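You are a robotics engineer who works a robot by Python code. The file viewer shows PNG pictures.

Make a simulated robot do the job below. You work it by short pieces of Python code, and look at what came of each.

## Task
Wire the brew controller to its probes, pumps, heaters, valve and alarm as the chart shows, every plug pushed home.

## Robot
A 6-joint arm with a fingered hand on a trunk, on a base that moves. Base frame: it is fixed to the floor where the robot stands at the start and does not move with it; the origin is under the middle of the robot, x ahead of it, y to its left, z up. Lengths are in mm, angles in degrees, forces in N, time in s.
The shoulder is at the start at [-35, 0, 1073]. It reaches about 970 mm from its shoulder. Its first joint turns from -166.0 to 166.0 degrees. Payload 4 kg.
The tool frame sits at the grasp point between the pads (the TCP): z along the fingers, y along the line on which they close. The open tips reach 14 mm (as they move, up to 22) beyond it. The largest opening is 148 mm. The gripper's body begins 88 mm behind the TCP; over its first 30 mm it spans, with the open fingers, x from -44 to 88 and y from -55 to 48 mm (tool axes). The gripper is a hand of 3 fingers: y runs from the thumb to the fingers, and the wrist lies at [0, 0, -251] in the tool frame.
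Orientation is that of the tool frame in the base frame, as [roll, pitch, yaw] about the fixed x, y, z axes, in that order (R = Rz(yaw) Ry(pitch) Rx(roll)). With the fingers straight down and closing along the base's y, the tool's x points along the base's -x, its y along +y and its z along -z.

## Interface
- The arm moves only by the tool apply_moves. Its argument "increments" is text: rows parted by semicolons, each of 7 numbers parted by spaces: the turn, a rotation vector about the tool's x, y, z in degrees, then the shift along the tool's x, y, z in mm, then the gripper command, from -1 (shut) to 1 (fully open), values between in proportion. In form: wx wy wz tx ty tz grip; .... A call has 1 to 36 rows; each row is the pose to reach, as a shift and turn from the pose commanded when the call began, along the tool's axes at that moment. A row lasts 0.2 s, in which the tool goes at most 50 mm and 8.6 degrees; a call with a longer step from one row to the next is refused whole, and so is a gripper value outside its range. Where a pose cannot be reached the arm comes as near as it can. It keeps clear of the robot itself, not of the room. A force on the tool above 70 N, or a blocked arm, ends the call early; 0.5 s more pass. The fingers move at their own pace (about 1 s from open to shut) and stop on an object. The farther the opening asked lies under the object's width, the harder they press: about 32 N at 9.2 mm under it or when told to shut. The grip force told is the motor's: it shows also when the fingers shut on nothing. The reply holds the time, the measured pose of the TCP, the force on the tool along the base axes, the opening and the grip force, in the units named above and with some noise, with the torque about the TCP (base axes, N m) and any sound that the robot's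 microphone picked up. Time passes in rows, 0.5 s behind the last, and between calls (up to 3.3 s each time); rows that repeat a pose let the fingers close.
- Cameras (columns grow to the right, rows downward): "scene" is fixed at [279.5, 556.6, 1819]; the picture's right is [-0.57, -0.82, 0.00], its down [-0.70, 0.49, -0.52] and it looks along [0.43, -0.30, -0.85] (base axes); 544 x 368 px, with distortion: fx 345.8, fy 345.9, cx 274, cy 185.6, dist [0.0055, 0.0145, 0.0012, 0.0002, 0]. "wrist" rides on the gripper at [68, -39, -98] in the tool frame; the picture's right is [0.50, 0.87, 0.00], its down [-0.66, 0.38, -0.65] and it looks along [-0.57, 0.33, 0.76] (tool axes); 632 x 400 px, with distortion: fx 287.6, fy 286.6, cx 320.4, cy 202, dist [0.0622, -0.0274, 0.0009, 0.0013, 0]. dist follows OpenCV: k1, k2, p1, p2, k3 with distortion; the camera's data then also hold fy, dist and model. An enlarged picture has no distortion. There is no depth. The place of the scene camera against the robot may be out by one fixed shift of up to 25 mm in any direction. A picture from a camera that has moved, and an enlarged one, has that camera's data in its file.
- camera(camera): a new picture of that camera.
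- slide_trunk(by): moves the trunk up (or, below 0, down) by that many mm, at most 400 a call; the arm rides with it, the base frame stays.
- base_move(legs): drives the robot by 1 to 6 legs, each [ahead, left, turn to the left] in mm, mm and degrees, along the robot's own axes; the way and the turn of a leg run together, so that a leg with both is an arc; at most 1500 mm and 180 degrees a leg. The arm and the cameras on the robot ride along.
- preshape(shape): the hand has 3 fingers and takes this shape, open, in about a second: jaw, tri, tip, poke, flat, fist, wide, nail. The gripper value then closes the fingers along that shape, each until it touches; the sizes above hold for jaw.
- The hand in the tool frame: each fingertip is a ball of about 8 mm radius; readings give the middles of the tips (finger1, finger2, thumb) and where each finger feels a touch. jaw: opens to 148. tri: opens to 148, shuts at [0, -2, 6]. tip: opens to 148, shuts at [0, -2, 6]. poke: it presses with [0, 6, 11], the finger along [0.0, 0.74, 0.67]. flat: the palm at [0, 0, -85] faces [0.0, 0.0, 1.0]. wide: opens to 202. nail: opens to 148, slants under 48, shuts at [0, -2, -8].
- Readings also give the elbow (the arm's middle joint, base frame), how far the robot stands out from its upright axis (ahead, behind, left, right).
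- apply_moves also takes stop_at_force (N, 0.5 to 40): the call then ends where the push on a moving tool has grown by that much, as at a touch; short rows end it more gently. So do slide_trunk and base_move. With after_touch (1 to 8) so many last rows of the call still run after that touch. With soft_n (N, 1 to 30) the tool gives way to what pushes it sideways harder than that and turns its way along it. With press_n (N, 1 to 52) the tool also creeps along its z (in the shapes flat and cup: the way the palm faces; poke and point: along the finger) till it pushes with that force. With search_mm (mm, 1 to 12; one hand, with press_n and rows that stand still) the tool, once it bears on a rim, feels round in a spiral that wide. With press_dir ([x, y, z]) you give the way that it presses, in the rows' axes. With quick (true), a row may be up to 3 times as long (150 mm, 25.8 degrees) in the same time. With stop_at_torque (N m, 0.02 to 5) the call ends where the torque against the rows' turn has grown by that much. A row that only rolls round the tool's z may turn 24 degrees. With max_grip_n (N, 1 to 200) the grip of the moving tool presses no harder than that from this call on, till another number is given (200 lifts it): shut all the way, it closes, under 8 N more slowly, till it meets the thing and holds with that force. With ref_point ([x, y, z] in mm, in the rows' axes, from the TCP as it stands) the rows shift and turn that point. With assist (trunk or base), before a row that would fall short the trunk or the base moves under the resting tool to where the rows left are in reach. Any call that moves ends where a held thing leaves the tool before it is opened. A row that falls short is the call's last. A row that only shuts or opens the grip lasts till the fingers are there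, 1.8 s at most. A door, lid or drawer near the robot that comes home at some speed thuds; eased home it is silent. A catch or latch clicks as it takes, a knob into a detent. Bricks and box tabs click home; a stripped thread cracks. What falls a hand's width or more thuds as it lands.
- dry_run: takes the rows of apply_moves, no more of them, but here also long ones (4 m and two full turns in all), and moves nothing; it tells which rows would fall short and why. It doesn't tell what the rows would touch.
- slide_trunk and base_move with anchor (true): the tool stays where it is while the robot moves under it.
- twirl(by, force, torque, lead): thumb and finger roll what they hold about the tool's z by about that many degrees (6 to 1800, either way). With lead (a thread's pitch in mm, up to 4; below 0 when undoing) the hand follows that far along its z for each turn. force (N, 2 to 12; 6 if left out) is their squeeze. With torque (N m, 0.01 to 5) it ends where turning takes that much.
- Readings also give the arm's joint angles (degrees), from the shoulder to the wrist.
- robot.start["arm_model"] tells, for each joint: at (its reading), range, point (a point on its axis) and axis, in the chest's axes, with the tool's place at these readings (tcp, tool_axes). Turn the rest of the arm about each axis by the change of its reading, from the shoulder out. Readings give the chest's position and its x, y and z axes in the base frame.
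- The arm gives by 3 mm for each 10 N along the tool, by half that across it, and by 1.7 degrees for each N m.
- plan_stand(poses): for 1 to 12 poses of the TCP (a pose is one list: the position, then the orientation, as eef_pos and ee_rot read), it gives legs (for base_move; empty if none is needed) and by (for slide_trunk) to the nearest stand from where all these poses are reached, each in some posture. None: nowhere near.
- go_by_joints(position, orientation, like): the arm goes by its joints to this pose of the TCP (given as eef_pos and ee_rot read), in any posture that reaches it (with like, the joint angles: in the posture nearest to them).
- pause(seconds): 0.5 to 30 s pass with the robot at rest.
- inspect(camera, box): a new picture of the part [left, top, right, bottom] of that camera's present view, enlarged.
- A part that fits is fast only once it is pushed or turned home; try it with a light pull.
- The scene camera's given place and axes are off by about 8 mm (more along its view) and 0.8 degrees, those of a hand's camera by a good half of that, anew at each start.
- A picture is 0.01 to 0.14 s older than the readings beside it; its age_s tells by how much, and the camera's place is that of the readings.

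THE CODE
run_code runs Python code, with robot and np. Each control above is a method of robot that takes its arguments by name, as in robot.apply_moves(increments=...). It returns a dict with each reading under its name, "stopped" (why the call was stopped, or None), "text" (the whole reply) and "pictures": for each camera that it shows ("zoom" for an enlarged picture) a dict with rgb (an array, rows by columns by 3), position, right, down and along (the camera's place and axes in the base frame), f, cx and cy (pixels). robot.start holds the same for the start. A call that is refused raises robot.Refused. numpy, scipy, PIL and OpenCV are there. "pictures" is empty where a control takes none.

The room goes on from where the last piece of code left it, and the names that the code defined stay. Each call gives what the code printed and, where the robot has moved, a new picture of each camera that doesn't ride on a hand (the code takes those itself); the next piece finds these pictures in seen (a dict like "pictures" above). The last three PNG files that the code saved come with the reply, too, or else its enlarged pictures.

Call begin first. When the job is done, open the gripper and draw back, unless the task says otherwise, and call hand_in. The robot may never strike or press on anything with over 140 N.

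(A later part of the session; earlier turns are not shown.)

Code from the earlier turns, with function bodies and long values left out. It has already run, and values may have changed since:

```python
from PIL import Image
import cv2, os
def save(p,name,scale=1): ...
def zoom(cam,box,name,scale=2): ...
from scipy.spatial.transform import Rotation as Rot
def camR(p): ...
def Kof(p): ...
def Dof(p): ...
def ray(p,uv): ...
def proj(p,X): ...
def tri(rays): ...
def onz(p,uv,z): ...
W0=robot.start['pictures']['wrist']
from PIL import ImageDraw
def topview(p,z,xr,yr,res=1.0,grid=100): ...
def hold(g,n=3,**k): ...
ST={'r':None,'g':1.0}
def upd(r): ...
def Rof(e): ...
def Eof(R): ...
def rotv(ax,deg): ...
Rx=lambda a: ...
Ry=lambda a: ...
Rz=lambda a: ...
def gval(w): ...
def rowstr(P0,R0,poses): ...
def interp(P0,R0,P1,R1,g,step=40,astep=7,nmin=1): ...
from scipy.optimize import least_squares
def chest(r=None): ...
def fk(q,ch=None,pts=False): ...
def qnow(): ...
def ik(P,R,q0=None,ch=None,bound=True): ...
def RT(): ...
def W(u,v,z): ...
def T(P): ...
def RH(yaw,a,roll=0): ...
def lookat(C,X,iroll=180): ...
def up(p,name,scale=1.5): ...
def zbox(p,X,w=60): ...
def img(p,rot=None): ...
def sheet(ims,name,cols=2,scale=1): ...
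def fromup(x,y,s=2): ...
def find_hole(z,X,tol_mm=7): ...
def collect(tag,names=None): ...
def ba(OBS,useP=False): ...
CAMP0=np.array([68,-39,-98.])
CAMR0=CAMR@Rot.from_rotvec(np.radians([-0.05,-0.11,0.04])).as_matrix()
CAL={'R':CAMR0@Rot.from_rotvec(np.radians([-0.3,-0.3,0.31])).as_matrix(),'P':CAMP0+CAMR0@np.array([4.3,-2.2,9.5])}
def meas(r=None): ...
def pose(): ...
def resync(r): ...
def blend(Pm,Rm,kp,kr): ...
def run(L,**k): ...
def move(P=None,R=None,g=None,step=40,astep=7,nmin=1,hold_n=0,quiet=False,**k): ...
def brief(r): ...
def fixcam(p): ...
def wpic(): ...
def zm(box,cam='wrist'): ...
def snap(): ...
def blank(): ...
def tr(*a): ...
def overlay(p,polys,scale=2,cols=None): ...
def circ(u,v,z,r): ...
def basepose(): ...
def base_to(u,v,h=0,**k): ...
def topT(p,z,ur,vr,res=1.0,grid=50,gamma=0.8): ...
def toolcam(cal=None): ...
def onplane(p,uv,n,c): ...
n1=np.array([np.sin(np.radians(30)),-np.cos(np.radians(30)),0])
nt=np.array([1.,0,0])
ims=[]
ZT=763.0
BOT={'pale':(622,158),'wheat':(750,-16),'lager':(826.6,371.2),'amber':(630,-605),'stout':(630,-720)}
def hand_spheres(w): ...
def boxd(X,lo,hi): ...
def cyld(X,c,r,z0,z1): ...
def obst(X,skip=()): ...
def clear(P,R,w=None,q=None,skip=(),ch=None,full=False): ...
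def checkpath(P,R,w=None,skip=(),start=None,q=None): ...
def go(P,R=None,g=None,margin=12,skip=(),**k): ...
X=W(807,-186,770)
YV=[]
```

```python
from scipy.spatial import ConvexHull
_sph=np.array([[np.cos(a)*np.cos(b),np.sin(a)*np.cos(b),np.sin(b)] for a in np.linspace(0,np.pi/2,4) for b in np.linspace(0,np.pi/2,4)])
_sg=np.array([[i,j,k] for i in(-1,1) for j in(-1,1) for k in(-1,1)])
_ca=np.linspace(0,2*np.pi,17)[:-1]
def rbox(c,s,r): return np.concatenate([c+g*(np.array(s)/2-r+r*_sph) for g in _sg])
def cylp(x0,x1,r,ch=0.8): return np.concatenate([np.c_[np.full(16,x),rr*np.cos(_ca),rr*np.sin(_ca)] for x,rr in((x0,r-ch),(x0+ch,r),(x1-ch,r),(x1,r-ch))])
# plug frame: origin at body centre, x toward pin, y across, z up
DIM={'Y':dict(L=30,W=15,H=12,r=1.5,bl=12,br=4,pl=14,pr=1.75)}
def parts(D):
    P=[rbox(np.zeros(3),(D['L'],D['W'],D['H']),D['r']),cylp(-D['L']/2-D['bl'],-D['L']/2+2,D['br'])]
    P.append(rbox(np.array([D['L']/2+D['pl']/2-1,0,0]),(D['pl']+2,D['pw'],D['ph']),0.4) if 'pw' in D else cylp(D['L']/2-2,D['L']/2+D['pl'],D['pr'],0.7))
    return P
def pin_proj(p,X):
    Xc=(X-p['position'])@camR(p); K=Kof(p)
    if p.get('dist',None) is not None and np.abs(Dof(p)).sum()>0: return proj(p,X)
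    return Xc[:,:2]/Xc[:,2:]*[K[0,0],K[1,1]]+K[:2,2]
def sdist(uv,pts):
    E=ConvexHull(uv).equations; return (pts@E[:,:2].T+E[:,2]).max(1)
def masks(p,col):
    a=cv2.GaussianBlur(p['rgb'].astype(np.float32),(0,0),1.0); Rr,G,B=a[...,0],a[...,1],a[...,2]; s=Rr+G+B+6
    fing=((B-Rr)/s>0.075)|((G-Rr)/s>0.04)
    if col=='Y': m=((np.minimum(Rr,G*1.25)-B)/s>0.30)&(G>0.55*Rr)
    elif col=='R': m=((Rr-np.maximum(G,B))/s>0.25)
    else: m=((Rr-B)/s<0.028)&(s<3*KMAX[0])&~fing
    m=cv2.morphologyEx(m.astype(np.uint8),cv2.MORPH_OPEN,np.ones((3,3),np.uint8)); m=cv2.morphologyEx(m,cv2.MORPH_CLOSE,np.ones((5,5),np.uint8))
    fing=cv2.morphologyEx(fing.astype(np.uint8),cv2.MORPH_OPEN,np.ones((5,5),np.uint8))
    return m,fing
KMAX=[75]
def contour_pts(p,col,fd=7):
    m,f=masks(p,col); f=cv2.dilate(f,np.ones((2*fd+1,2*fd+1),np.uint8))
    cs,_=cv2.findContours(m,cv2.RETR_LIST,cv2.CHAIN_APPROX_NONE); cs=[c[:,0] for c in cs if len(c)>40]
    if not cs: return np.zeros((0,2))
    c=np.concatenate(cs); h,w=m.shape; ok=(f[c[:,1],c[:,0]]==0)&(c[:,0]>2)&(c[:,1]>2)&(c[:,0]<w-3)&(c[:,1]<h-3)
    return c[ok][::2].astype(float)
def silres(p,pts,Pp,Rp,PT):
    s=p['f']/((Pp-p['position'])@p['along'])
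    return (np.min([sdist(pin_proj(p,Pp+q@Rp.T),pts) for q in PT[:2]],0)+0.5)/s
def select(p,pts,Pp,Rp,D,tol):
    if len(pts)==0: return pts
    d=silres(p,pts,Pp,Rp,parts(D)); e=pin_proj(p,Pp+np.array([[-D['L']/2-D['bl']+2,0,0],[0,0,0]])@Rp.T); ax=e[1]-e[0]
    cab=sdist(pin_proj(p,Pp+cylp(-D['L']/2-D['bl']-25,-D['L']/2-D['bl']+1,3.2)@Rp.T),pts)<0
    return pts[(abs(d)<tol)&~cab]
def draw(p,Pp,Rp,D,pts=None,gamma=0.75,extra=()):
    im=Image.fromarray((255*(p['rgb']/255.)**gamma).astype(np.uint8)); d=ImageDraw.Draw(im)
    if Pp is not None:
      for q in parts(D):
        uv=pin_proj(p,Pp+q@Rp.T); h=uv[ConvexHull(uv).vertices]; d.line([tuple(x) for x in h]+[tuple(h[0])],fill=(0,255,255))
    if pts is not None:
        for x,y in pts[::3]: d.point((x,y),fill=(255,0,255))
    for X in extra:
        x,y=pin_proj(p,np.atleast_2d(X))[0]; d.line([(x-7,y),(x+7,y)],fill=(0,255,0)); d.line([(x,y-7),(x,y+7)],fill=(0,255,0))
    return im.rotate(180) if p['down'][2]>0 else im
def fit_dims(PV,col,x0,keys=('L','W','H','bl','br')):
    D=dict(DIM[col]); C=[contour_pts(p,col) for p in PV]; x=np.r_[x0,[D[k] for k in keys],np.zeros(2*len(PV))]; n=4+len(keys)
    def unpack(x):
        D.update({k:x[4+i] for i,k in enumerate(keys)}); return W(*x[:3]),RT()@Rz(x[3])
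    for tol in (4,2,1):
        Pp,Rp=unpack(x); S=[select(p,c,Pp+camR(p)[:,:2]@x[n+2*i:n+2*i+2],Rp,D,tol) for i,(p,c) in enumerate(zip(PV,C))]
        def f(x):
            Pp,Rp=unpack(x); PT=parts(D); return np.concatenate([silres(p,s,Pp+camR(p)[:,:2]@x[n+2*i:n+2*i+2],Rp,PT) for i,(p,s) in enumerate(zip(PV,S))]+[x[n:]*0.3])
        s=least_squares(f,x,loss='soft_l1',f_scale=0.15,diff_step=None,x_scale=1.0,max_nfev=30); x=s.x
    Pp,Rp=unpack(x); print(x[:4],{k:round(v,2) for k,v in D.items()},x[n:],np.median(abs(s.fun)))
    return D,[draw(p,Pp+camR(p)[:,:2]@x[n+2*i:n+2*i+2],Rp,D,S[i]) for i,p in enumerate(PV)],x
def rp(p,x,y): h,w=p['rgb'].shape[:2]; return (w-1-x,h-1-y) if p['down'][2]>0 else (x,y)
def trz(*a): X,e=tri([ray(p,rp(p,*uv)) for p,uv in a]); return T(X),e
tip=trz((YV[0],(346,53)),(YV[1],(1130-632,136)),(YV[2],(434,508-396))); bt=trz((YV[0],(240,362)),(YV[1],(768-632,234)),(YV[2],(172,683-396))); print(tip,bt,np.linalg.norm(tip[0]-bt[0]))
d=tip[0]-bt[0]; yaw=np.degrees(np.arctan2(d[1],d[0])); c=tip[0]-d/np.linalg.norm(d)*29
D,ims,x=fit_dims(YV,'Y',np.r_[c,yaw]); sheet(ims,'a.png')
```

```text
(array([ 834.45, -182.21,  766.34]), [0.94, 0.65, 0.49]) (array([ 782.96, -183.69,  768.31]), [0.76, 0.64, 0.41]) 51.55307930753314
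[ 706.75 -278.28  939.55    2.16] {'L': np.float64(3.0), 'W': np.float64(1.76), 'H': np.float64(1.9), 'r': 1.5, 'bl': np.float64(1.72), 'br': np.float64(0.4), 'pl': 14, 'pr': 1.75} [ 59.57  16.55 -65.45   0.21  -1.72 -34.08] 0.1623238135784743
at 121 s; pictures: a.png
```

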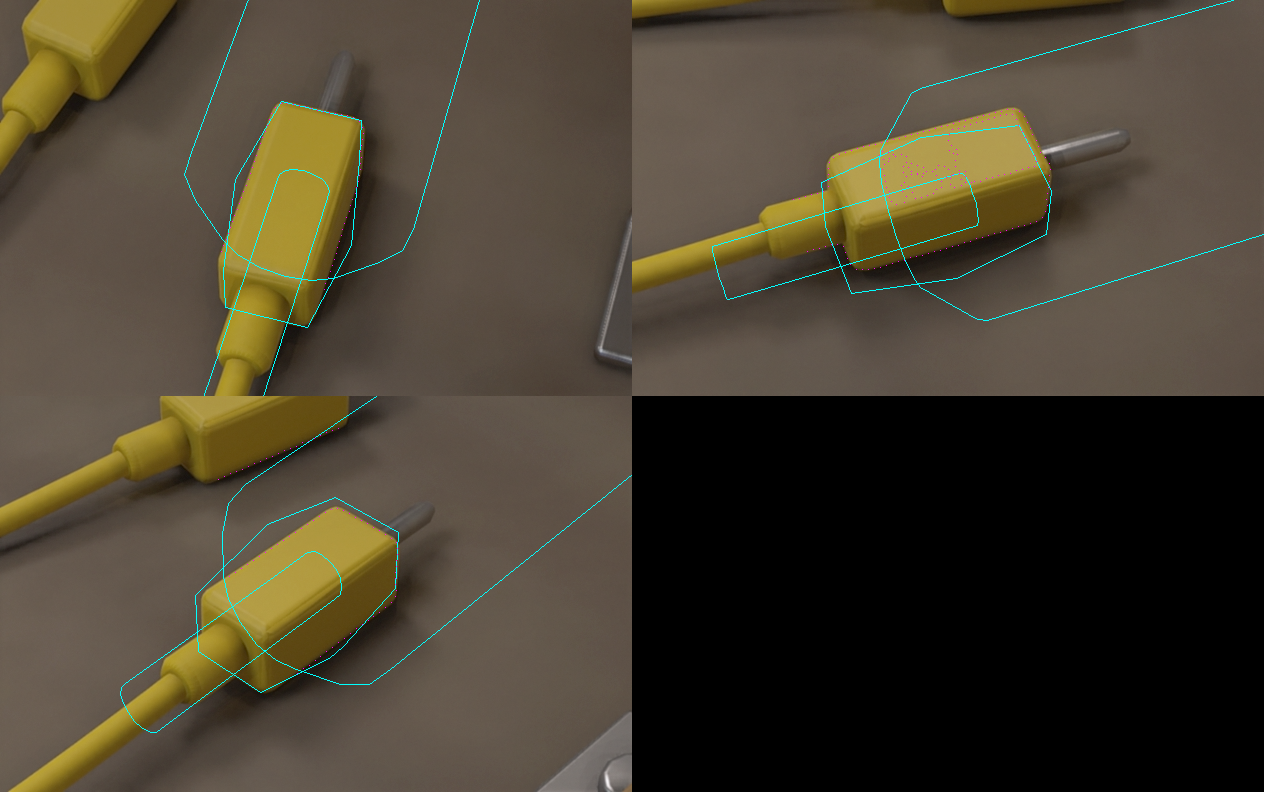

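```python
def masks(p,col):
    a=cv2.GaussianBlur(p['rgb'].astype(np.float32),(0,0),1.0); Rr,G,B=a[...,0],a[...,1],a[...,2]; s=Rr+G+B+6
    fing=((B-Rr)/s>0.075)|((G-Rr)/s>0.04)
    if col=='Y': m=((np.minimum(Rr,G*1.25)-B)/s>0.235)&(G>0.55*Rr)
    elif col=='R': m=((Rr-np.maximum(G,B))/s>0.22)
    else: m=((Rr-B)/s<0.04)&(s<3*KMAX[0])&~fing
    m=cv2.morphologyEx(m.astype(np.uint8),cv2.MORPH_OPEN,np.ones((3,3),np.uint8)); m=cv2.morphologyEx(m,cv2.MORPH_CLOSE,np.ones((5,5),np.uint8))
    n,lab,st,_=cv2.connectedComponentsWithStats(1-m,connectivity=4)
    for i in range(1,n):
        if st[i,4]<1500: m[lab==i]=1
    fing=cv2.morphologyEx(fing.astype(np.uint8),cv2.MORPH_OPEN,np.ones((5,5),np.uint8))
    return m,fing
def silres(p,pts,Pp,Rp,PT):
    if 's' not in p: p['s']=p['f']/((Pp-p['position'])@p['along'])
    if len(pts)==0: return np.zeros(0)
    return (np.min([sdist(pin_proj(p,Pp+q@Rp.T),pts) for q in PT[:2]],0)+0.5)/p['s']
DIM['Y'].update(L=27,W=14,H=12,bl=11,br=3.8)
c=tip[0]-d/np.linalg.norm(d)*27
D,ims,x=fit_dims(YV,'Y',np.r_[c,yaw]); sheet(ims,'a.png')
```

```text
[ 806.27 -183.62  770.09    1.13] {'L': np.float64(27.24), 'W': np.float64(13.0), 'H': np.float64(11.58), 'r': 1.5, 'bl': np.float64(9.47), 'br': np.float64(3.8), 'pl': 14, 'pr': 1.75} [ 0.19 -1.88 -0.47 -0.58  0.08 -1.3 ] 0.08638816833207404
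at 121 s; pictures: a.png
```

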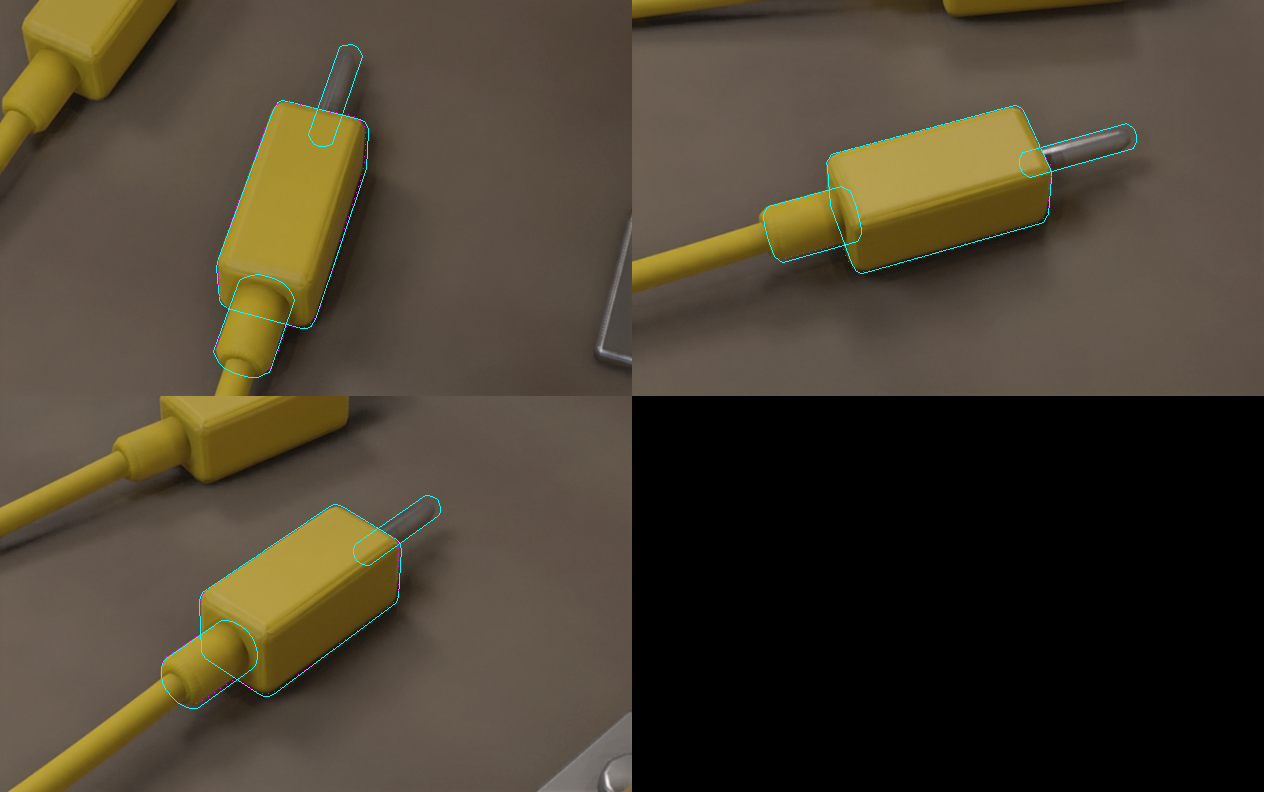

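```python
DIM['Y'].update(L=27.1,W=12.9,H=11.5,bl=9.6,br=3.7,pl=13.5,pr=1.7)
def iks(P,R,ch=None):
    out=[]
    for q0 in ([0,30,80,0,40,0],[0,30,80,0,-30,0],[0,30,80,90,30,90],[0,30,80,-90,30,-90],[0,30,80,90,-30,-90],[0,30,80,-90,-30,90],[0,30,80,0,-30,150],[0,30,80,0,30,-150]):
        q,e=ik(P,R,q0,ch)
        if e<0.5 and not any(abs(q-o).max()<2 for o in out): out.append(q)
    return out
def tcp_for(Xp,yaw,a,yp=8.4): return Xp-RH(yaw,a)@np.array([0,yp,6.])
for roll in (0,-120):
    P=tcp_for(W(800,-183.6,772),1,60)
    for q in iks(P,RH(1,60,roll)): print(roll,q.round(),clear(P,RH(1,60,roll),30,q,full=True))
print(ST['r']['chest position'],ST['r']['trunk travel left (down, up)'])
blank()
```

```text
0 [ 17.  49. 109. 157.  49.   9.] {'table': -2, 'rack': 9, 'tray': 52}
0 [  17.   49.  109.  -23.  -49. -171.] {'table': -2, 'rack': 9, 'tray': 52}
-120 [ 17.  49. 109. -23. -49.  69.] {'table': -2, 'rack': 9, 'tray': 52, 'wheat': 32}
-120 [  17.   49.  109.  157.   49. -111.] {'table': -2, 'rack': 9, 'tray': 52, 'wheat': 32}
[126.8, -31.1, 1077.3] [-225.0, 92.0]
at 121 s; pictures: none, as the robot has not moved
```

```python
def checkj(q1,w=None,q0=None,skip=()):
    q0=qnow() if q0 is None else q0; n=int(max(3,abs(q1-q0).max()/4)); worst=(1e9,'')
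    for t in np.linspace(0,1,n):
        q=q0+(q1-q0)*t; P,R=fk(q); worst=min(worst,clear(P,R,w,q,skip))
    return worst
def goj(P,R,q=None,margin=25,skip=()):
    if q is None:
        S=[s for s in iks(P,R) if abs(s[3])<110]
        if not S: raise Exception('no ik')
        q=min(S,key=lambda s:abs(s[3])+0.3*abs(s-qnow()).max())
    c=checkj(q,skip=skip); now=clear(*pose(),None,qnow(),skip)[0]
    if c[0]<min(margin,now-2): raise Exception('unsafe joint path %s'%(c,))
    r=robot.go_by_joints(position=[float(x) for x in P],orientation=[float(x) for x in Eof(R)],like=[float(x) for x in np.insert(q,2,0)])
    resync(r)
    if np.linalg.norm(meas()[0]-P)<3: blend(np.array(P,float),R,0.5,0.3)
    print('goj',q.round(),c,brief(r)); return r
ROLL=-120
P,R=pose(); go(P+[0,0,130],R,g=gval(36))
Ppre=tcp_for(W(800,-183.6,772),1,60)
goj(Ppre+W(-20,0,170),RH(1,60,ROLL))
p=snap(); up(p,'a.png',1.5)
```

```text
t122 T[ 739.7 -253.1  980. ] F[-0.1  0.6  0.3] w36.1 gf0.0 q[  23   33   71   10   66 -132]
goj [ 19.  24. 119. -33. -36.  81.] (82.1, 'wheat') t126 T[ 779.8 -183.3  951.8] F[-0.3  0.   0.6] w35.2 gf0.0 q[ 19  24 118 -33 -36  80]
at 127 s; pictures: scene, a.png
```

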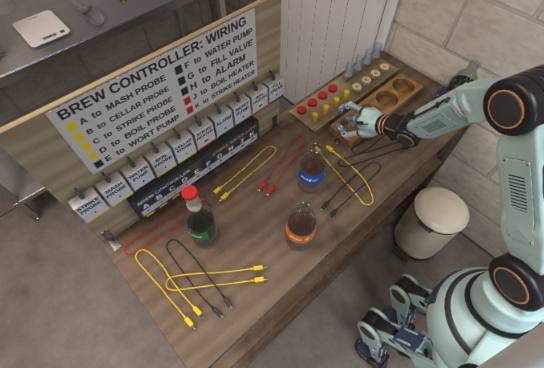

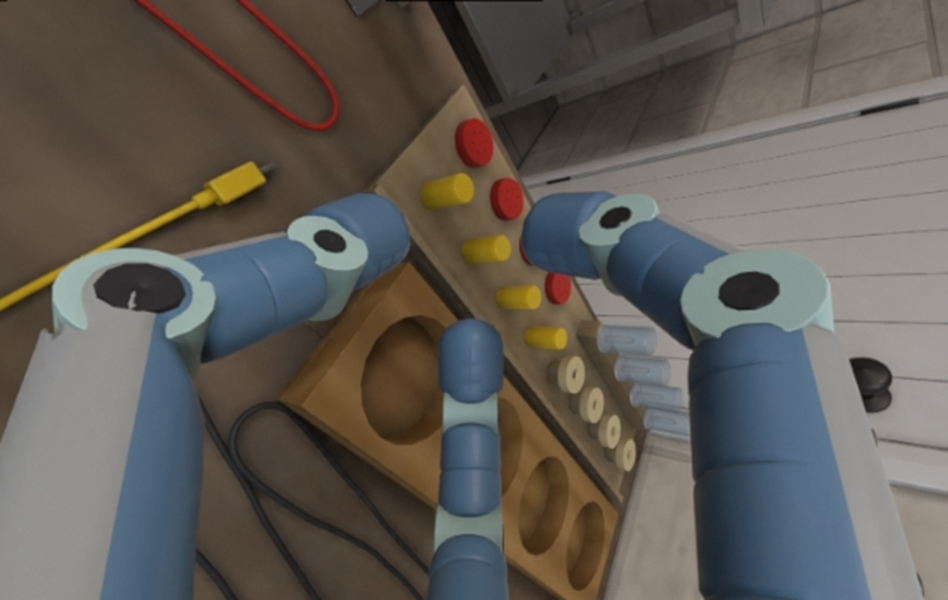

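```python
def fitpose(PV,col,Pp,Rp,sp=(5,5,5),sr=(3,3,10),tols=(4,2,1),Fp=None):
    # 6-dof silhouette fit with priors (sp mm, sr deg, in the plug's prior axes)
    D=DIM[col]; PT=parts(D); C=[contour_pts(p,col) for p in PV]; x=np.zeros(6); sig=np.r_[sp,sr]
    un=lambda x:(Pp+Rp@x[:3],Rp@Rot.from_rotvec(np.radians(x[3:])).as_matrix())
    for tol in tols:
        a,b=un(x); S=[select(p,c,a,b,D,tol) for p,c in zip(PV,C)]
        def f(x):
            a,b=un(x); e=np.concatenate([silres(p,s,a,b,PT) for p,s in zip(PV,S)]); c=max(0.15,tol/6)
            e=np.sign(e)*c*np.sqrt(2*(np.sqrt(1+(e/c)**2)-1)); return np.r_[e/0.5,x/sig]
        s=least_squares(f,x,max_nfev=25,x_scale=[1,1,1,3,3,3]); x=s.x
    a,b=un(x); n=sum(len(t) for t in S); e=np.concatenate([silres(p,t,a,b,PT) for p,t in zip(PV,S)]) if n else [9]
    return a,b,S,dict(n=n,med=round(float(np.median(np.abs(e))),2),dx=x.round(1),sd=np.sqrt(np.diag(np.linalg.inv(s.jac.T@s.jac))).round(1))
def ypr(Rp): return Rot.from_matrix(RT().T@Rp).as_euler('ZYX',degrees=True).round(1)
PLG=(W(806.3,-183.6,768),RT()@Rz(1.1))
go(Ppre+W(-15,0,25),RH(1,60,ROLL),skip=('table',),margin=5)
p=snap(); z=zm(zbox(p,PLG[0],150))
a,b,S,info=fitpose([z],'Y',*PLG,sp=(4,4,2),sr=(2,2,5)); print(T(a),ypr(b),info)
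sheet([img(p),draw(z,a,b,DIM['Y'],S[0])],'a.png')
```

```text
t128 T[ 784.4 -180.   807.5] F[ 1.2  0.5 -0.5] w35.2 gf0.0 q[ 18  45 113 -23 -49  69]
[ 805.23 -182.5   768.16] [ 2.7  1.  -0.4] {'n': 213, 'med': 0.05, 'dx': array([-1.1,  1.1,  0.2, -0.4,  0.9,  1.6]), 'sd': array([0.5, 0.4, 0.7, 1.3, 1.1, 0.6])}
at 129 s; pictures: scene, a.png
```

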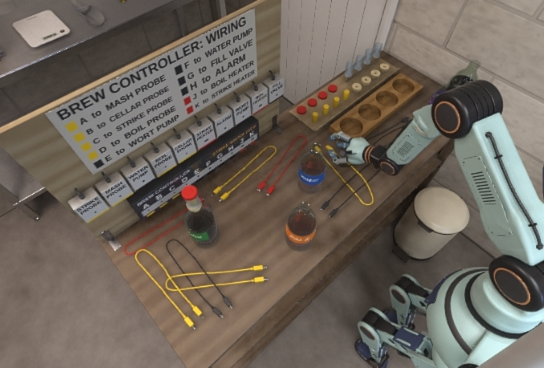

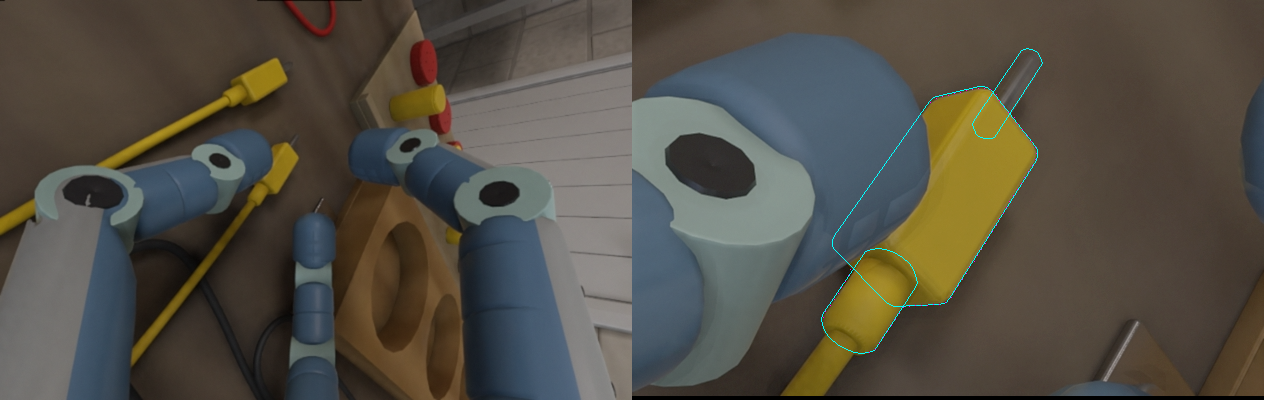

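```python
PLG=(a,RT()@Rz(2.0)); A=60
Xp=a+PLG[1]@np.array([-7,0,0]); Xp[2]=782
Rg=RH(2.0,A,ROLL)
move(tcp_for(Xp,2.0,A),Rg,g=gval(28),hold_n=2)
P,R=pose()
r=move(P+[0,0,-18],step=2,stop_at_force=3); print(r['text'])
p=snap(); z=zm([200,90,440,242])
a2,b2,S,info=fitpose([z],'Y',*PLG,sp=(4,4,2),sr=(2,2,5)); print(T(a2),ypr(b2),info)
def tipsW(r=None):
    r=r or ST['r']; P,R=pose(); return T(P+np.array([t[:3] for t in r['fingertips']],float)@R.T)
print(tipsW())
sheet([img(p),draw(z,a2,b2,DIM['Y'],S[0])],'a.png')
```

```text
t130 T[ 797.7 -182.8  793.1] F[ 0.3 -0.4 -0.1] w28.3 gf0.1 q[ 17  48 110 -24 -49  69]
t132 T[ 799.4 -183.8  781.2] F[ 0.5 -0.2  1.4] w29.8 gf0.1 q[ 17  49 109 -24 -49  69] STOP:stopped in row 9: the force on the tool changed by as much as was asked; the commanded pose now lies on the row's line, as far along as the tool got | touch: [-, -, [-5.4, -22.5, 15.2]] | stopped in row 9: the force on the tool changed by as much as was asked; the commanded pose now lies on the row's line, as far along as the tool got
t: 131.8
eef_pos: [815.7, -86.4, 781.2]
ee_rot: [139.0, -48.6, 57.8]
ft_force: [0.5, -0.1, 1.4]
torque: [0.02, -0.02, -0.02]
grip_width: 29.8
grip_force: 0.1
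shape: jaw
fingertips: [[19.1, 10.7, 6.2], [-19.1, 11.1, 5.8], [-0.4, -22.0, 4.9]]
touch: [-, -, [-5.4, -22.5, 15.2]]
joint angles: [17.4, 49.4, 0.0, 108.6, -23.8, -49.3, 68.8]
elbow: [489.5, -80.5, 1232.3]
joints allow a turn about the tool's z of: [100.0, -240.0]
trunk travel left (down, up): [-225.0, 92.0]
robot x, y, heading: [191.2, -23.2, 6.7]
stands out: [637.0, 302.0, 346.0, 260.0]
chest position: [126.7, -31.1, 1077.3]
chest axes: [[0.979, 0.1145, -0.1686], [-0.1161, 0.9932, 0.0], [0.1675, 0.0196, 0.9857]]
stopped in row 9: the force on the tool changed by as much as was asked; the commanded pose now lies on the row's line, as far along as the tool got
[ 806.38 -181.79  769.3 ] [ 2.9  1.1 -0.7] {'n': 195, 'med': 0.08, 'dx': array([ 1.2,  0.7,  1.1, -0.7,  1.1,  0.9]), 'sd': array([0.3, 0.3, 0.5, 1.4, 1. , 0.7])}
[[ 815.69 -182.99  797.08]
 [ 799.53 -202.95  768.79]
 [ 798.66 -164.37  768.87]]
at 132 s; pictures: scene, a.png
```

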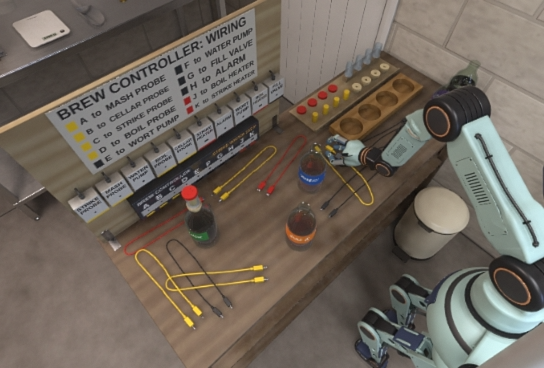

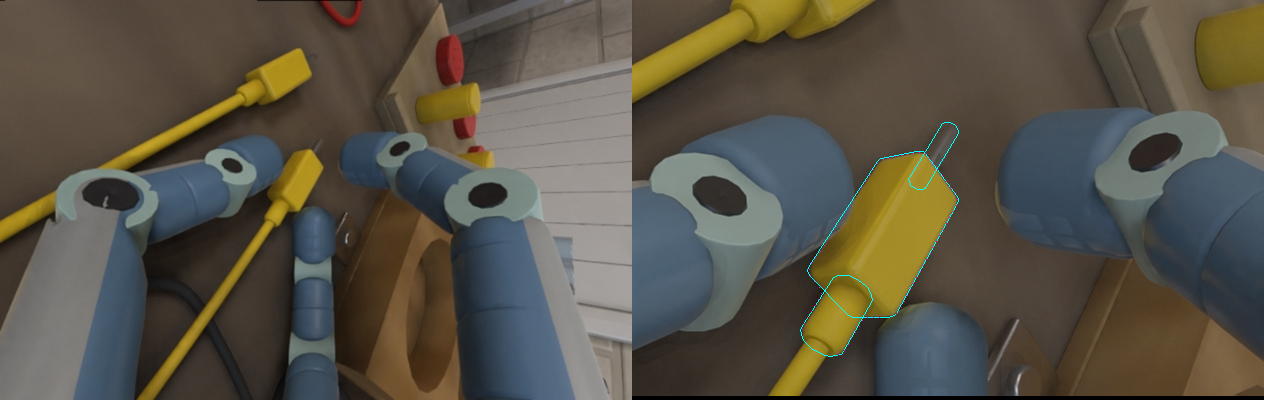

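```python
P,R=pose(); P=P+W(0,1,0)
L=[(P+[0,0,-0.7],R,gval(24)),(P+[0,0,-1.4],R,gval(20)),(P+[0,0,-2.0],R,gval(16)),(P+[0,0,-2.2],R,gval(12)),(P+[0,0,-2.2],R,gval(8)),(P+[0,0,-2.2],R,gval(8)),(P+[0,0,-2.2],R,gval(8))]
r=run(L); print(brief(r),r['fingertips']); print(tipsW())
p=snap(); z=zm([200,90,440,242])
a2,b2,S,info=fitpose([z],'Y',*PLG,sp=(4,4,2),sr=(5,5,5)); print(T(a2),ypr(b2),info)
ims=[draw(z,a2,b2,DIM['Y'],S[0])]
P,R=pose(); r=move(P+[0,0,30],step=8); print(r['fingertips'])
p=snap(); z=zm([200,90,440,242])
a3,b3,S,info=fitpose([z],'Y',a2+[0,0,30],b2,sp=(4,4,4),sr=(10,10,10)); print(T(a3),ypr(b3),info)
sheet(ims+[draw(z,a3,b3,DIM['Y'],S[0])],'a.png')
```

```text
t134 T[ 795.6 -183.6  777.8] F[-0.1 -0.8  1.8] w19.6 gf21.9 q[ 17  50 109 -24 -50  68] | touch: [[-3.6, 2.5, 5.4], [-7.0, 3.2, 2.5], [-1.8, -7.6, 3.0]] [[0.8, 0.1, -3.3], [-9.6, 8.3, 2.7], [0.0, -13.0, 2.5]]
[[ 793.11 -183.35  780.09]
 [ 796.16 -195.62  772.91]
 [ 794.26 -172.42  770.86]]
[ 804.06 -182.26  769.7 ] [ 2.1  1.6 -2.3] {'n': 72, 'med': 0.08, 'dx': array([-1.2,  0.3,  1.5, -2.3,  1.6,  0.2]), 'sd': array([0.8, 0.7, 1. , 2.1, 1.9, 1.3])}
t136 T[ 796.6 -183.   807.4] F[ 0.2  0.5 -0.2] w19.4 gf22.4 q[ 18  46 111 -25 -48  70] | touch: [[-4.5, 0.4, 3.7], [-8.4, 3.1, 3.2], [-2.0, -9.2, 3.5]]
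[[-0.8, 0.0, -3.4], [-10.5, 6.7, 3.2], [0.0, -13.0, 2.5]]
[ 804.36 -181.73  797.87] [ 2.8  5.6 -2.1] {'n': 71, 'med': 0.04, 'dx': array([ 0.4,  0.6, -1.8,  0.2,  3.9,  0.8]), 'sd': array([0.9, 0.7, 1.2, 2.2, 1.9, 1.3])}
at 137 s; pictures: scene, a.png
```

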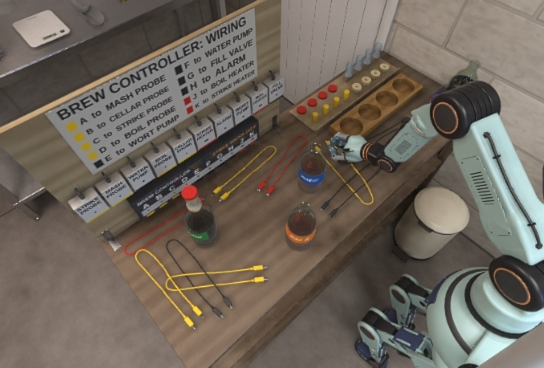

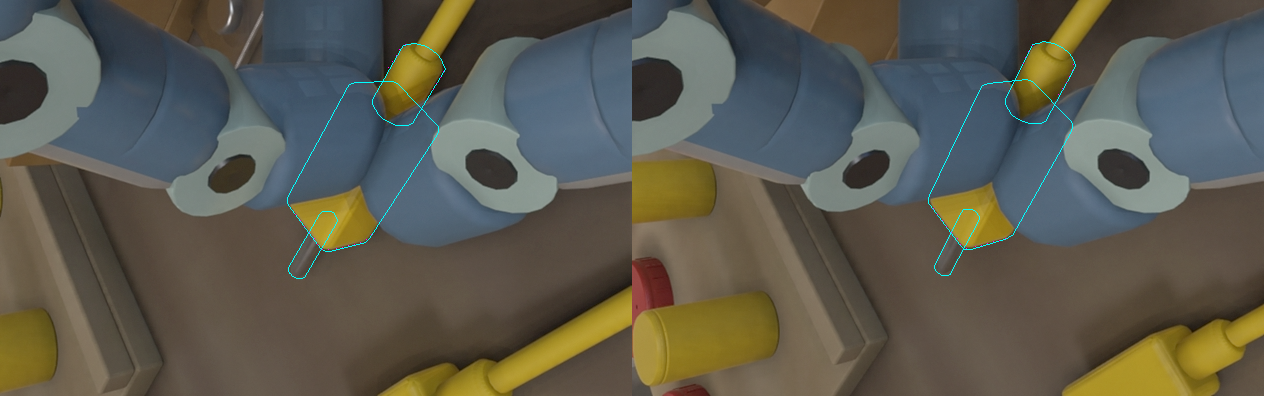

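```python
ZT=760.5
def draw(p,Pp,Rp,D,pts=None,gamma=0.75,extra=(),rot=None):
    im=Image.fromarray((255*(p['rgb']/255.)**gamma).astype(np.uint8)); d=ImageDraw.Draw(im)
    if Pp is not None:
      for q in parts(D):
        uv=pin_proj(p,Pp+q@Rp.T); h=uv[ConvexHull(uv).vertices]; d.line([tuple(x) for x in h]+[tuple(h[0])],fill=(0,255,255))
    if pts is not None:
        for x,y in pts[::3]: d.point((x,y),fill=(255,0,255))
    for X in extra:
        x,y=pin_proj(p,np.atleast_2d(X))[0]; d.line([(x-7,y),(x+7,y)],fill=(0,255,0)); d.line([(x,y-7),(x,y+7)],fill=(0,255,0))
    return im.rotate(180) if (p['down'][2]>0.25 if rot is None else rot) else im
def img(p,rot=None,gamma=0.85):
    im=Image.fromarray((255*(p['rgb']/255.)**gamma).astype(np.uint8))
    return im.rotate(180) if (p['down'][2]>0.25 if rot is None else rot) else im
P,R=pose(); move(P+[0,0,-20],step=8)
r=move(P+[0,0,-34],step=2,stop_at_force=2)
P,R=pose()
L=[(P+[0,0,0.3],R,gval(16)),(P+[0,0,1],R,gval(22)),(P+[0,0,2],R,gval(28)),(P+[0,0,3],R,gval(32)),(P+[0,0,3],R,gval(32))]
r=run(L); print(brief(r),r['fingertips'])
P,R=pose(); move(P+W(-10,0,30),step=10)
p=snap(); z=zm([180,70,440,235])
a3,b3,S,info=fitpose([z],'Y',*PLG,sp=(4,4,1),sr=(3,3,10)); print(T(a3),ypr(b3),info)
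draw(z,a3,b3,DIM['Y'],S[0]).save('a.png')
P,R=pose(); go(P+W(-20,0,150),skip=('table',))
```

```text
t138 T[ 796.4 -183.   787.6] F[ 0.2 -0.1 -0.6] w19.4 gf22.7 q[ 17  48 109 -24 -49  69] | touch: [[-5.3, 0.7, 5.1], [-8.8, 2.9, 3.2], [-2.7, -8.3, 3.0]]
t140 T[ 796.7 -183.6  777.8] F[ 0.3 -0.   1.1] w19.8 gf24.9 q[ 17  50 109 -24 -50  68] STOP:stopped in row 7: the force on the tool changed by as much as was asked; the commanded pose now lies on the row's line, as far along as the tool got | touch: [[-3.8, 1.9, 6.3], [-7.0, 2.4, 3.2], [-2.3, -8.4, 2.9]] | stopped in row 7: the force on the tool changed by as much as was asked; the commanded pose now lies on the row's line, as far along as the tool got
t142 T[ 797.5 -183.3  781.4] F[0.7 0.4 1.8] w31.1 gf0.0 q[ 17  49 109 -24 -49  69] | touch: [-, -, [-5.0, -24.2, 15.6]] [[19.4, 11.7, 5.7], [-20.1, 12.0, 6.1], [-0.5, -21.5, 5.3]]
t143 T[ 786.  -182.4  809.4] F[-0.7 -0.5  0.4] w31.7 gf0.0 q[ 18  44 113 -25 -49  69]
[ 805.71 -181.5   768.68] [ 4.6 -0.4  0.2] {'n': 96, 'med': 0.07, 'dx': array([ 0.5,  1. ,  0.5,  0.3, -0.4,  2.6]), 'sd': array([0.6, 0.5, 0.8, 2.3, 1.6, 1. ])}
t145 T[ 766.1 -185.9  959.6] F[ 0.3 -0.7  0.3] w31.7 gf0.0 q[ 20  22 120 -36 -36  82]
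at 145 s; pictures: scene, a.png
```

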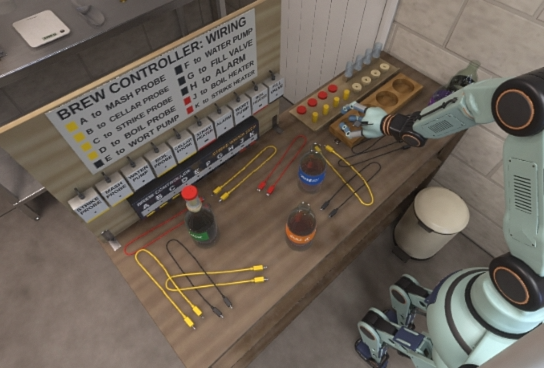

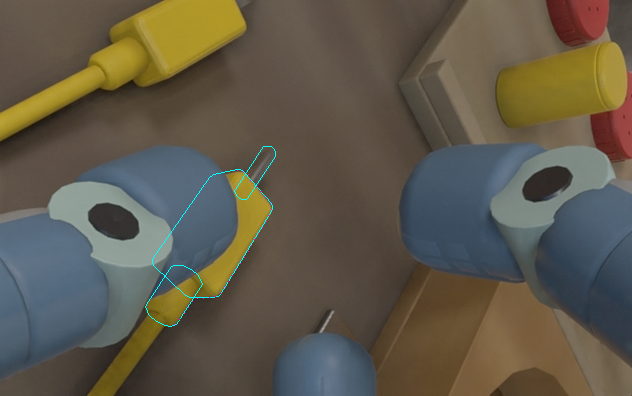

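```python
P,R=pose(); go(W(700,-190,1080),R)
goj(W(640,-120,1130),RH(0,0,120))
base_to(232,-125)
r=resync(robot.slide_trunk(by=70)); print(brief(r),r['chest position'],r['trunk travel left (down, up)'])
for X in [(750,-16,950),(812,-417,1005),(812,-417,955),(622,158,950)]: print(iks(W(*X),RH(0,0,120))[:1])
MV=[]
for ro in (120,40):
    go(W(750,-16,1010),RH(0,0,ro),g=gval(90)); p=snap(); MV.append(zm(zbox(p,W(750,-16,955),200)))
sheet([img(p,False,0.7) for p in MV],'a.png')
```

```text
t146 T[ 700.7 -192.5 1081.7] F[ 0.1 -0.6 -0.6] w31.7 gf0.0 q[ 26   1 127 -61 -30 106]
goj [  9.   8.  85.   2.  78. -70.] (165.3, 'wheat') t149 T[ 640.7 -119.8 1131.1] F[ 0.7 -0.5 -0.2] w31.7 gf0.0 q[  9   8  85   2  77 -70]
base [ 230.4 -124.1    0.1] None t151 T[ 685.7 -196.5 1130.3] F[ 0.5 -0.1  0.2] w31.7 gf0.1 q[  9   8  85   2  77 -70]
t153 T[ 685.  -197.  1199.5] F[-0.7  0.3  0.6] w31.7 gf0.1 q[  9   8  89   1  76 -70] [195.1, -102.9, 1147.6] [-295.0, 22.0]
[array([-11.65,  33.87,  92.61,  -1.72,  47.4 , -47.22])]
[array([ 26.53,  49.2 ,  53.61,   2.94,  71.6 , -87.27])]
[array([ 26.31,  52.09,  56.39,   3.03,  65.93, -87.37])]
[array([-35.14,  28.87, 104.29,  -5.4 ,  41.84, -20.95])]
t155 T[ 749.8  -16.6 1010.6] F[0.1 0.7 0. ] w89.8 gf0.1 q[-12  28  91  -2  54 -47]
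t158 T[ 750.3  -15.3 1010. ] F[-0.8  0.1 -0.6] w89.8 gf0.0 q[ -12   29   91   -1   55 -128]
at 159 s; pictures: scene, a.png
```

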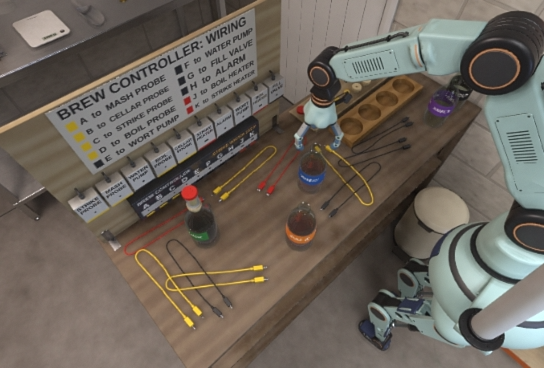

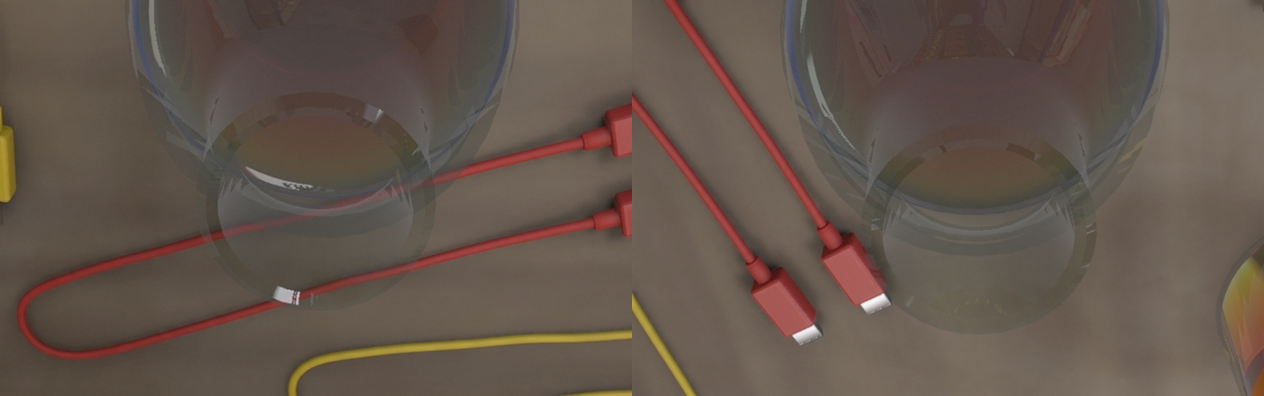

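```python
def fitcirc(obs,x0):
    def f(x):
        return np.array([np.hypot(*(T(onz(p,uv,x[2]))[:2]-x[:2]))-x[3] for p,uvs in obs for uv in uvs])
    s=least_squares(f,x0); return s.x,s.fun
obs=[(MV[0],[(206,205),(435,205),(320,92),(320,310),(240,125),(400,122)]),(MV[1],[(862-632,228),(1096-632,228),(980-632,123),(980-632,334)])]
x,e=fitcirc(obs,[750,-16,965,18]); print(x,e)
polys=[circ(x[0],x[1],x[2],x[3]),circ(x[0],x[1],x[2]-25,x[3]),circ(x[0],x[1],890,43),circ(x[0],x[1],ZT,43)]
sheet([overlay(dict(p,rgb=255*(p['rgb']/255.)**0.7),polys,1) for p in MV],'a.png')
zs=zm([290,135,340,200],'scene'); save(zs,'b.png')
```

```text
[745.21 -14.84 969.1   18.72] [-0.62 -0.56  0.17  0.24 -0.46  0.03  0.    0.39  0.62  0.2 ]
at 159 s; pictures: a.png, b.png
```

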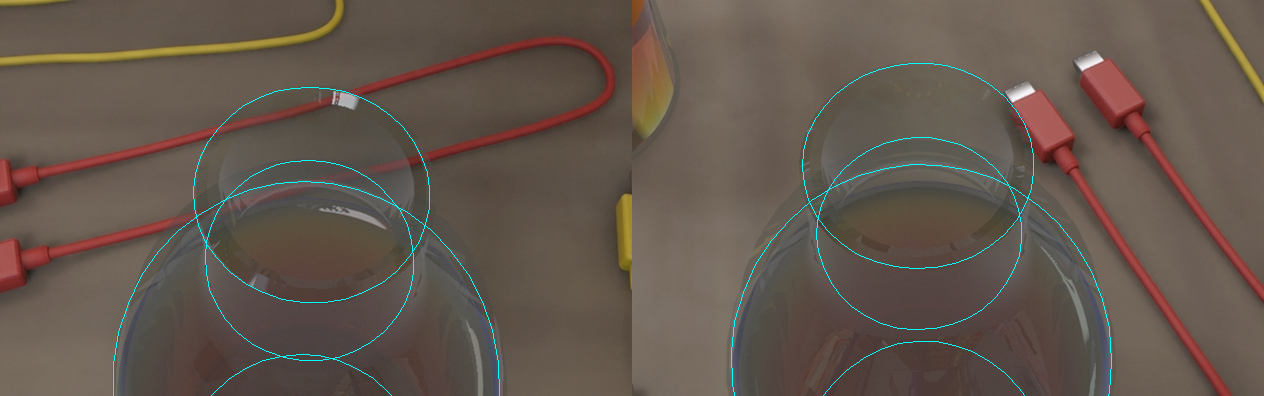

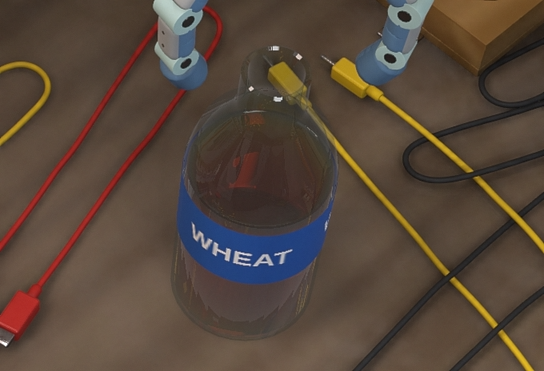

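```python
HOME={'wheat':(745.2,-14.8),'lager':(826.6,371.2)}
def preshape(s):
    P,R=pose(); r=robot.preshape(shape=s); ST['r']=r; ST['g']=1.0; return r
RB=RH(0,0,120)
move(W(745.2,-14.8,1030),RB); preshape('tri')
move(W(745.2,-14.8,1000),RB,g=gval(70),hold_n=2)
move(W(745.2,-14.8,957),RB,step=10,stop_at_force=4)
P,R=pose()
r=run([(P,R,gval(w)) for w in (60,52,46,42,38,34,30,24,15,0,0,0)]); print(brief(r),r['fingertips']); print(tipsW())
r=move(P+[0,0,10],step=2,hold_n=3); print(r['torque'],r['fingertips'])
save(zm([285,125,345,205],'scene'),'a.png')
```

```text
t161 T[ 745.3  -15.1 1030.5] F[-0.5  0.5 -0.2] w89.8 gf0.1 q[-12  26  91  -2  56 -46]
t163 T[ 745.7  -13.7 1000.6] F[ 0.3  0.5 -0.3] w92.2 gf0.0 q[-12  29  92  -2  53 -46]
t166 T[745.1 -13.6 956.5] F[-0.8 -0.1 -0.3] w69.5 gf0.1 q[-12  33  94  -2  48 -47]
t168 T[745.1 -13.8 956.1] F[ 0.1 -0.4  0.3] w40.9 gf32.3 q[-12  33  94  -2  48 -47] | touch: [[15.1, 9.1, 2.6], [-15.3, 9.2, 2.9], [0.6, -19.6, 4.4]] [[18.8, 11.2, 2.7], [-19.0, 11.1, 2.5], [-0.2, -25.0, 4.2]]
[[734.48   4.87 954.07]
 [767.14 -14.16 954.12]
 [732.77 -35.97 952.49]]
t170 T[745.  -15.1 966.4] F[ -0.1  -0.6 -10.2] w40.8 gf32.1 q[-12  32  94  -1  49 -47] | touch: [[15.3, 8.3, 3.2], [-16.2, 9.0, 4.3], [-0.1, -19.9, 4.5]]
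[0.04, -0.04, 0.0] [[18.8, 11.2, 2.7], [-19.2, 11.2, 4.1], [-0.2, -25.0, 4.2]]
at 170 s; pictures: scene, a.png
```

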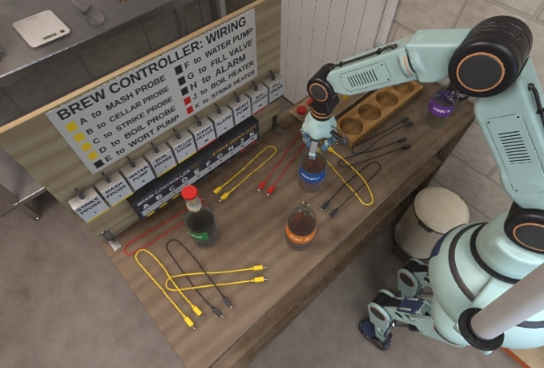

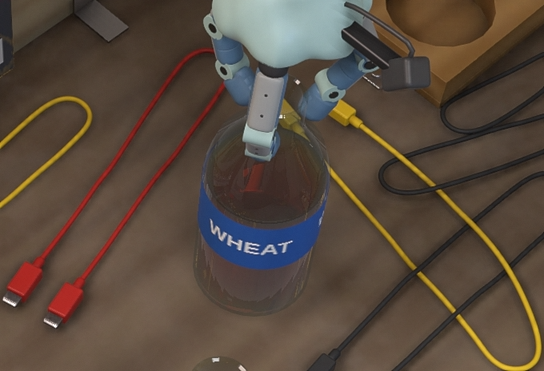

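```python
def smooth(P1,R1=None,vmax=12,g=None,**k):
    P0,R0=pose(); R1=R0 if R1 is None else R1; g=ST['g'] if g is None else g; P1=np.array(P1,float)
    w=Rot.from_matrix(R0.T@R1).as_rotvec(); n=int(max(3,np.ceil(np.linalg.norm(P1-P0)*1.5/vmax),np.ceil(np.degrees(np.linalg.norm(w))*1.5/4)))
    L=[]
    for i in range(1,n+1):
        t=i/n; s=t*t*(3-2*t); L.append((P0+(P1-P0)*s,R0@Rot.from_rotvec(w*s).as_matrix(),g))
    while L:
        r=run(L[:36],**k); L=L[36:]
        if r['stopped']: break
    print(brief(r)); return r
smooth(W(745.2,-14.8,1017),RB,vmax=8)
smooth(W(812.4,-416,1017),RB,vmax=19)
p=snap(); print(ST['r']['torque'],ST['r']['fingertips'])
WELL=[(811.4,-307),(811.9,-417),(812.2,-526),(812.6,-635)]
polys=[circ(u,v,795,45) for u,v in WELL]+[circ(811.9,-417,ZT+60,43)]
overlay(dict(p,rgb=255*(p['rgb']/255.)**0.8),polys,2).save('a.png')
save(zm([330,60,420,160],'scene'),'b.png',1.3)
```

```text
t173 T[ 745.2  -14.7 1016.2] F[ 0.3  0.9 -9.3] w40.7 gf32.2 q[-12  27  91  -1  55 -47] | touch: [[15.7, 8.8, 3.1], [-16.3, 8.9, 3.8], [-0.1, -19.4, 3.3]]
t180 T[ 813.8 -416.1 1016.5] F[  1.6   0.  -10.2] w40.7 gf32.3 q[ 27  48  54   3  72 -87] | touch: [[15.3, 8.9, 3.1], [-15.8, 8.8, 4.2], [1.0, -19.4, 4.0]]
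[0.0, -0.03, 0.02] [[18.1, 10.5, 2.1], [-19.0, 10.6, 4.4], [-0.2, -25.0, 4.2]]
at 181 s; pictures: scene, a.png, b.png
```

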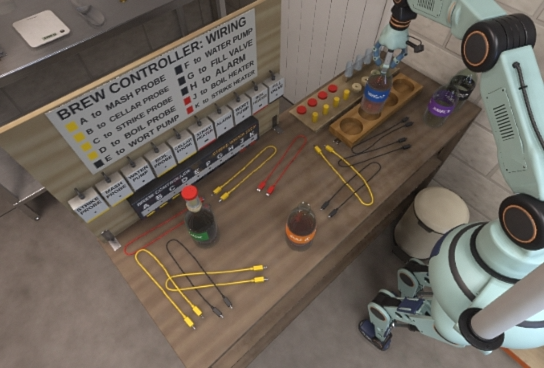

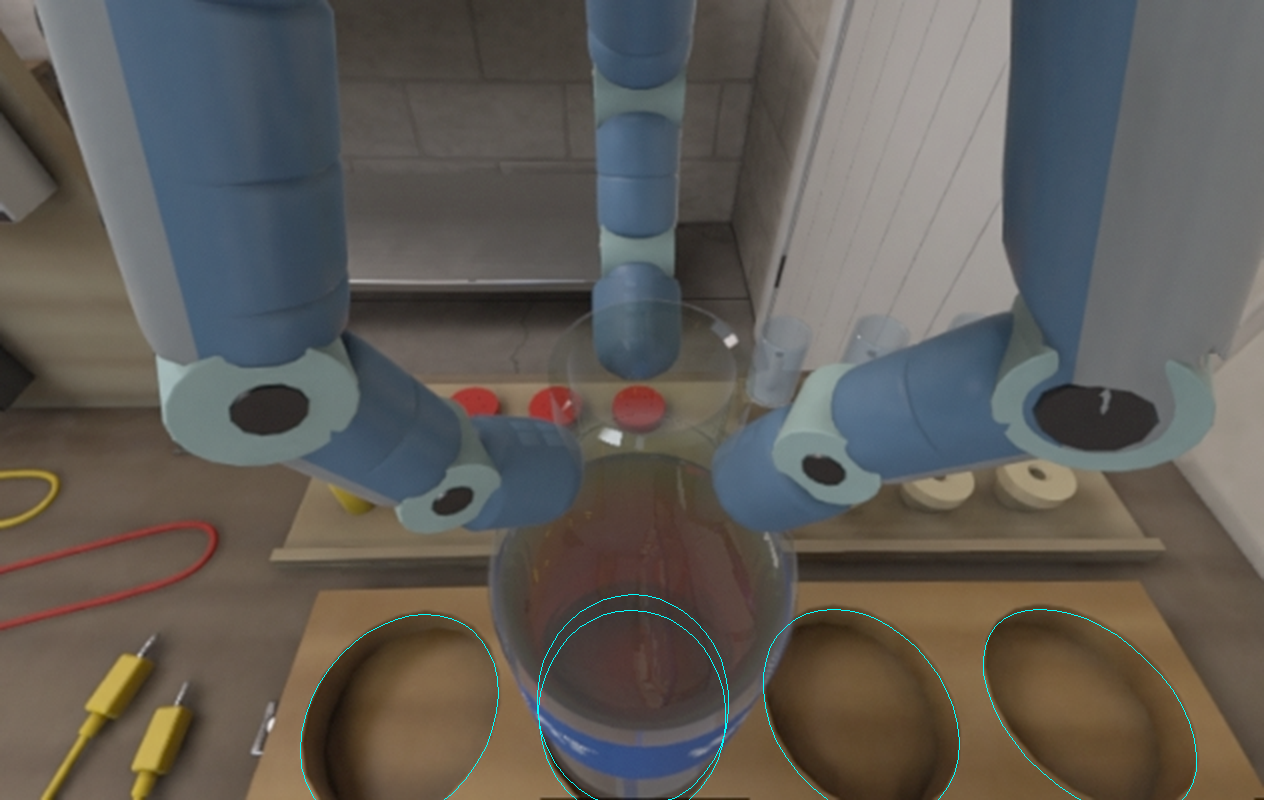

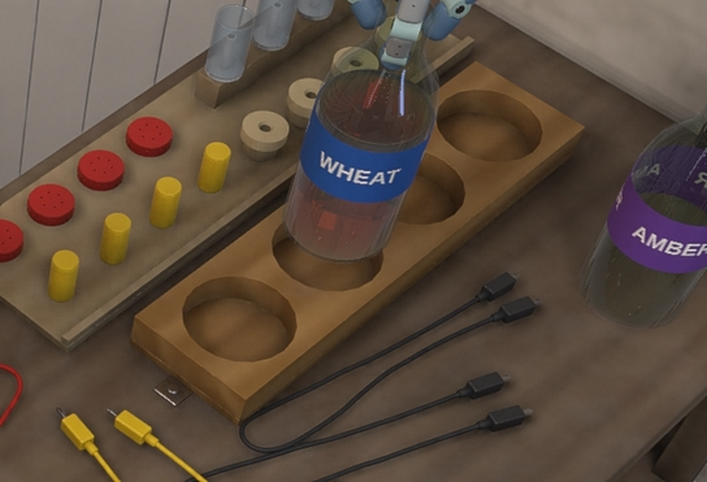

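```python
P,R=pose(); move(W(812.2,-415.2,1002),RB,step=5)
r=move(W(812.2,-415.2,950),RB,step=3,stop_at_force=4); print(r['torque'])
save(zm([330,60,420,160],'scene'),'a.png',1.3)
```

```text
t182 T[ 812.5 -415.3 1001.3] F[ -0.6  -0.6 -10.6] w40.7 gf31.7 q[ 26  48  55   3  70 -87] | touch: [[14.8, 8.5, 3.6], [-15.0, 9.3, 4.7], [-0.2, -19.7, 3.9]]
t184 T[ 812.4 -416.8  984.5] F[ 0.1 -0.9 -8.8] w40.6 gf31.8 q[ 26  50  56   3  68 -87] STOP:stopped in row 8: the force on the tool changed by as much as was asked; the commanded pose now lies on the row's line, as far along as the tool got | touch: [[14.5, 8.8, 3.3], [-15.1, 9.3, 4.2], [0.0, -20.0, 4.1]] | stopped in row 8: the force on the tool changed by as much as was asked; the commanded pose now lies on the row's line, as far along as the tool got
[0.1, 0.01, 0.0]
at 184 s; pictures: scene, a.png
```

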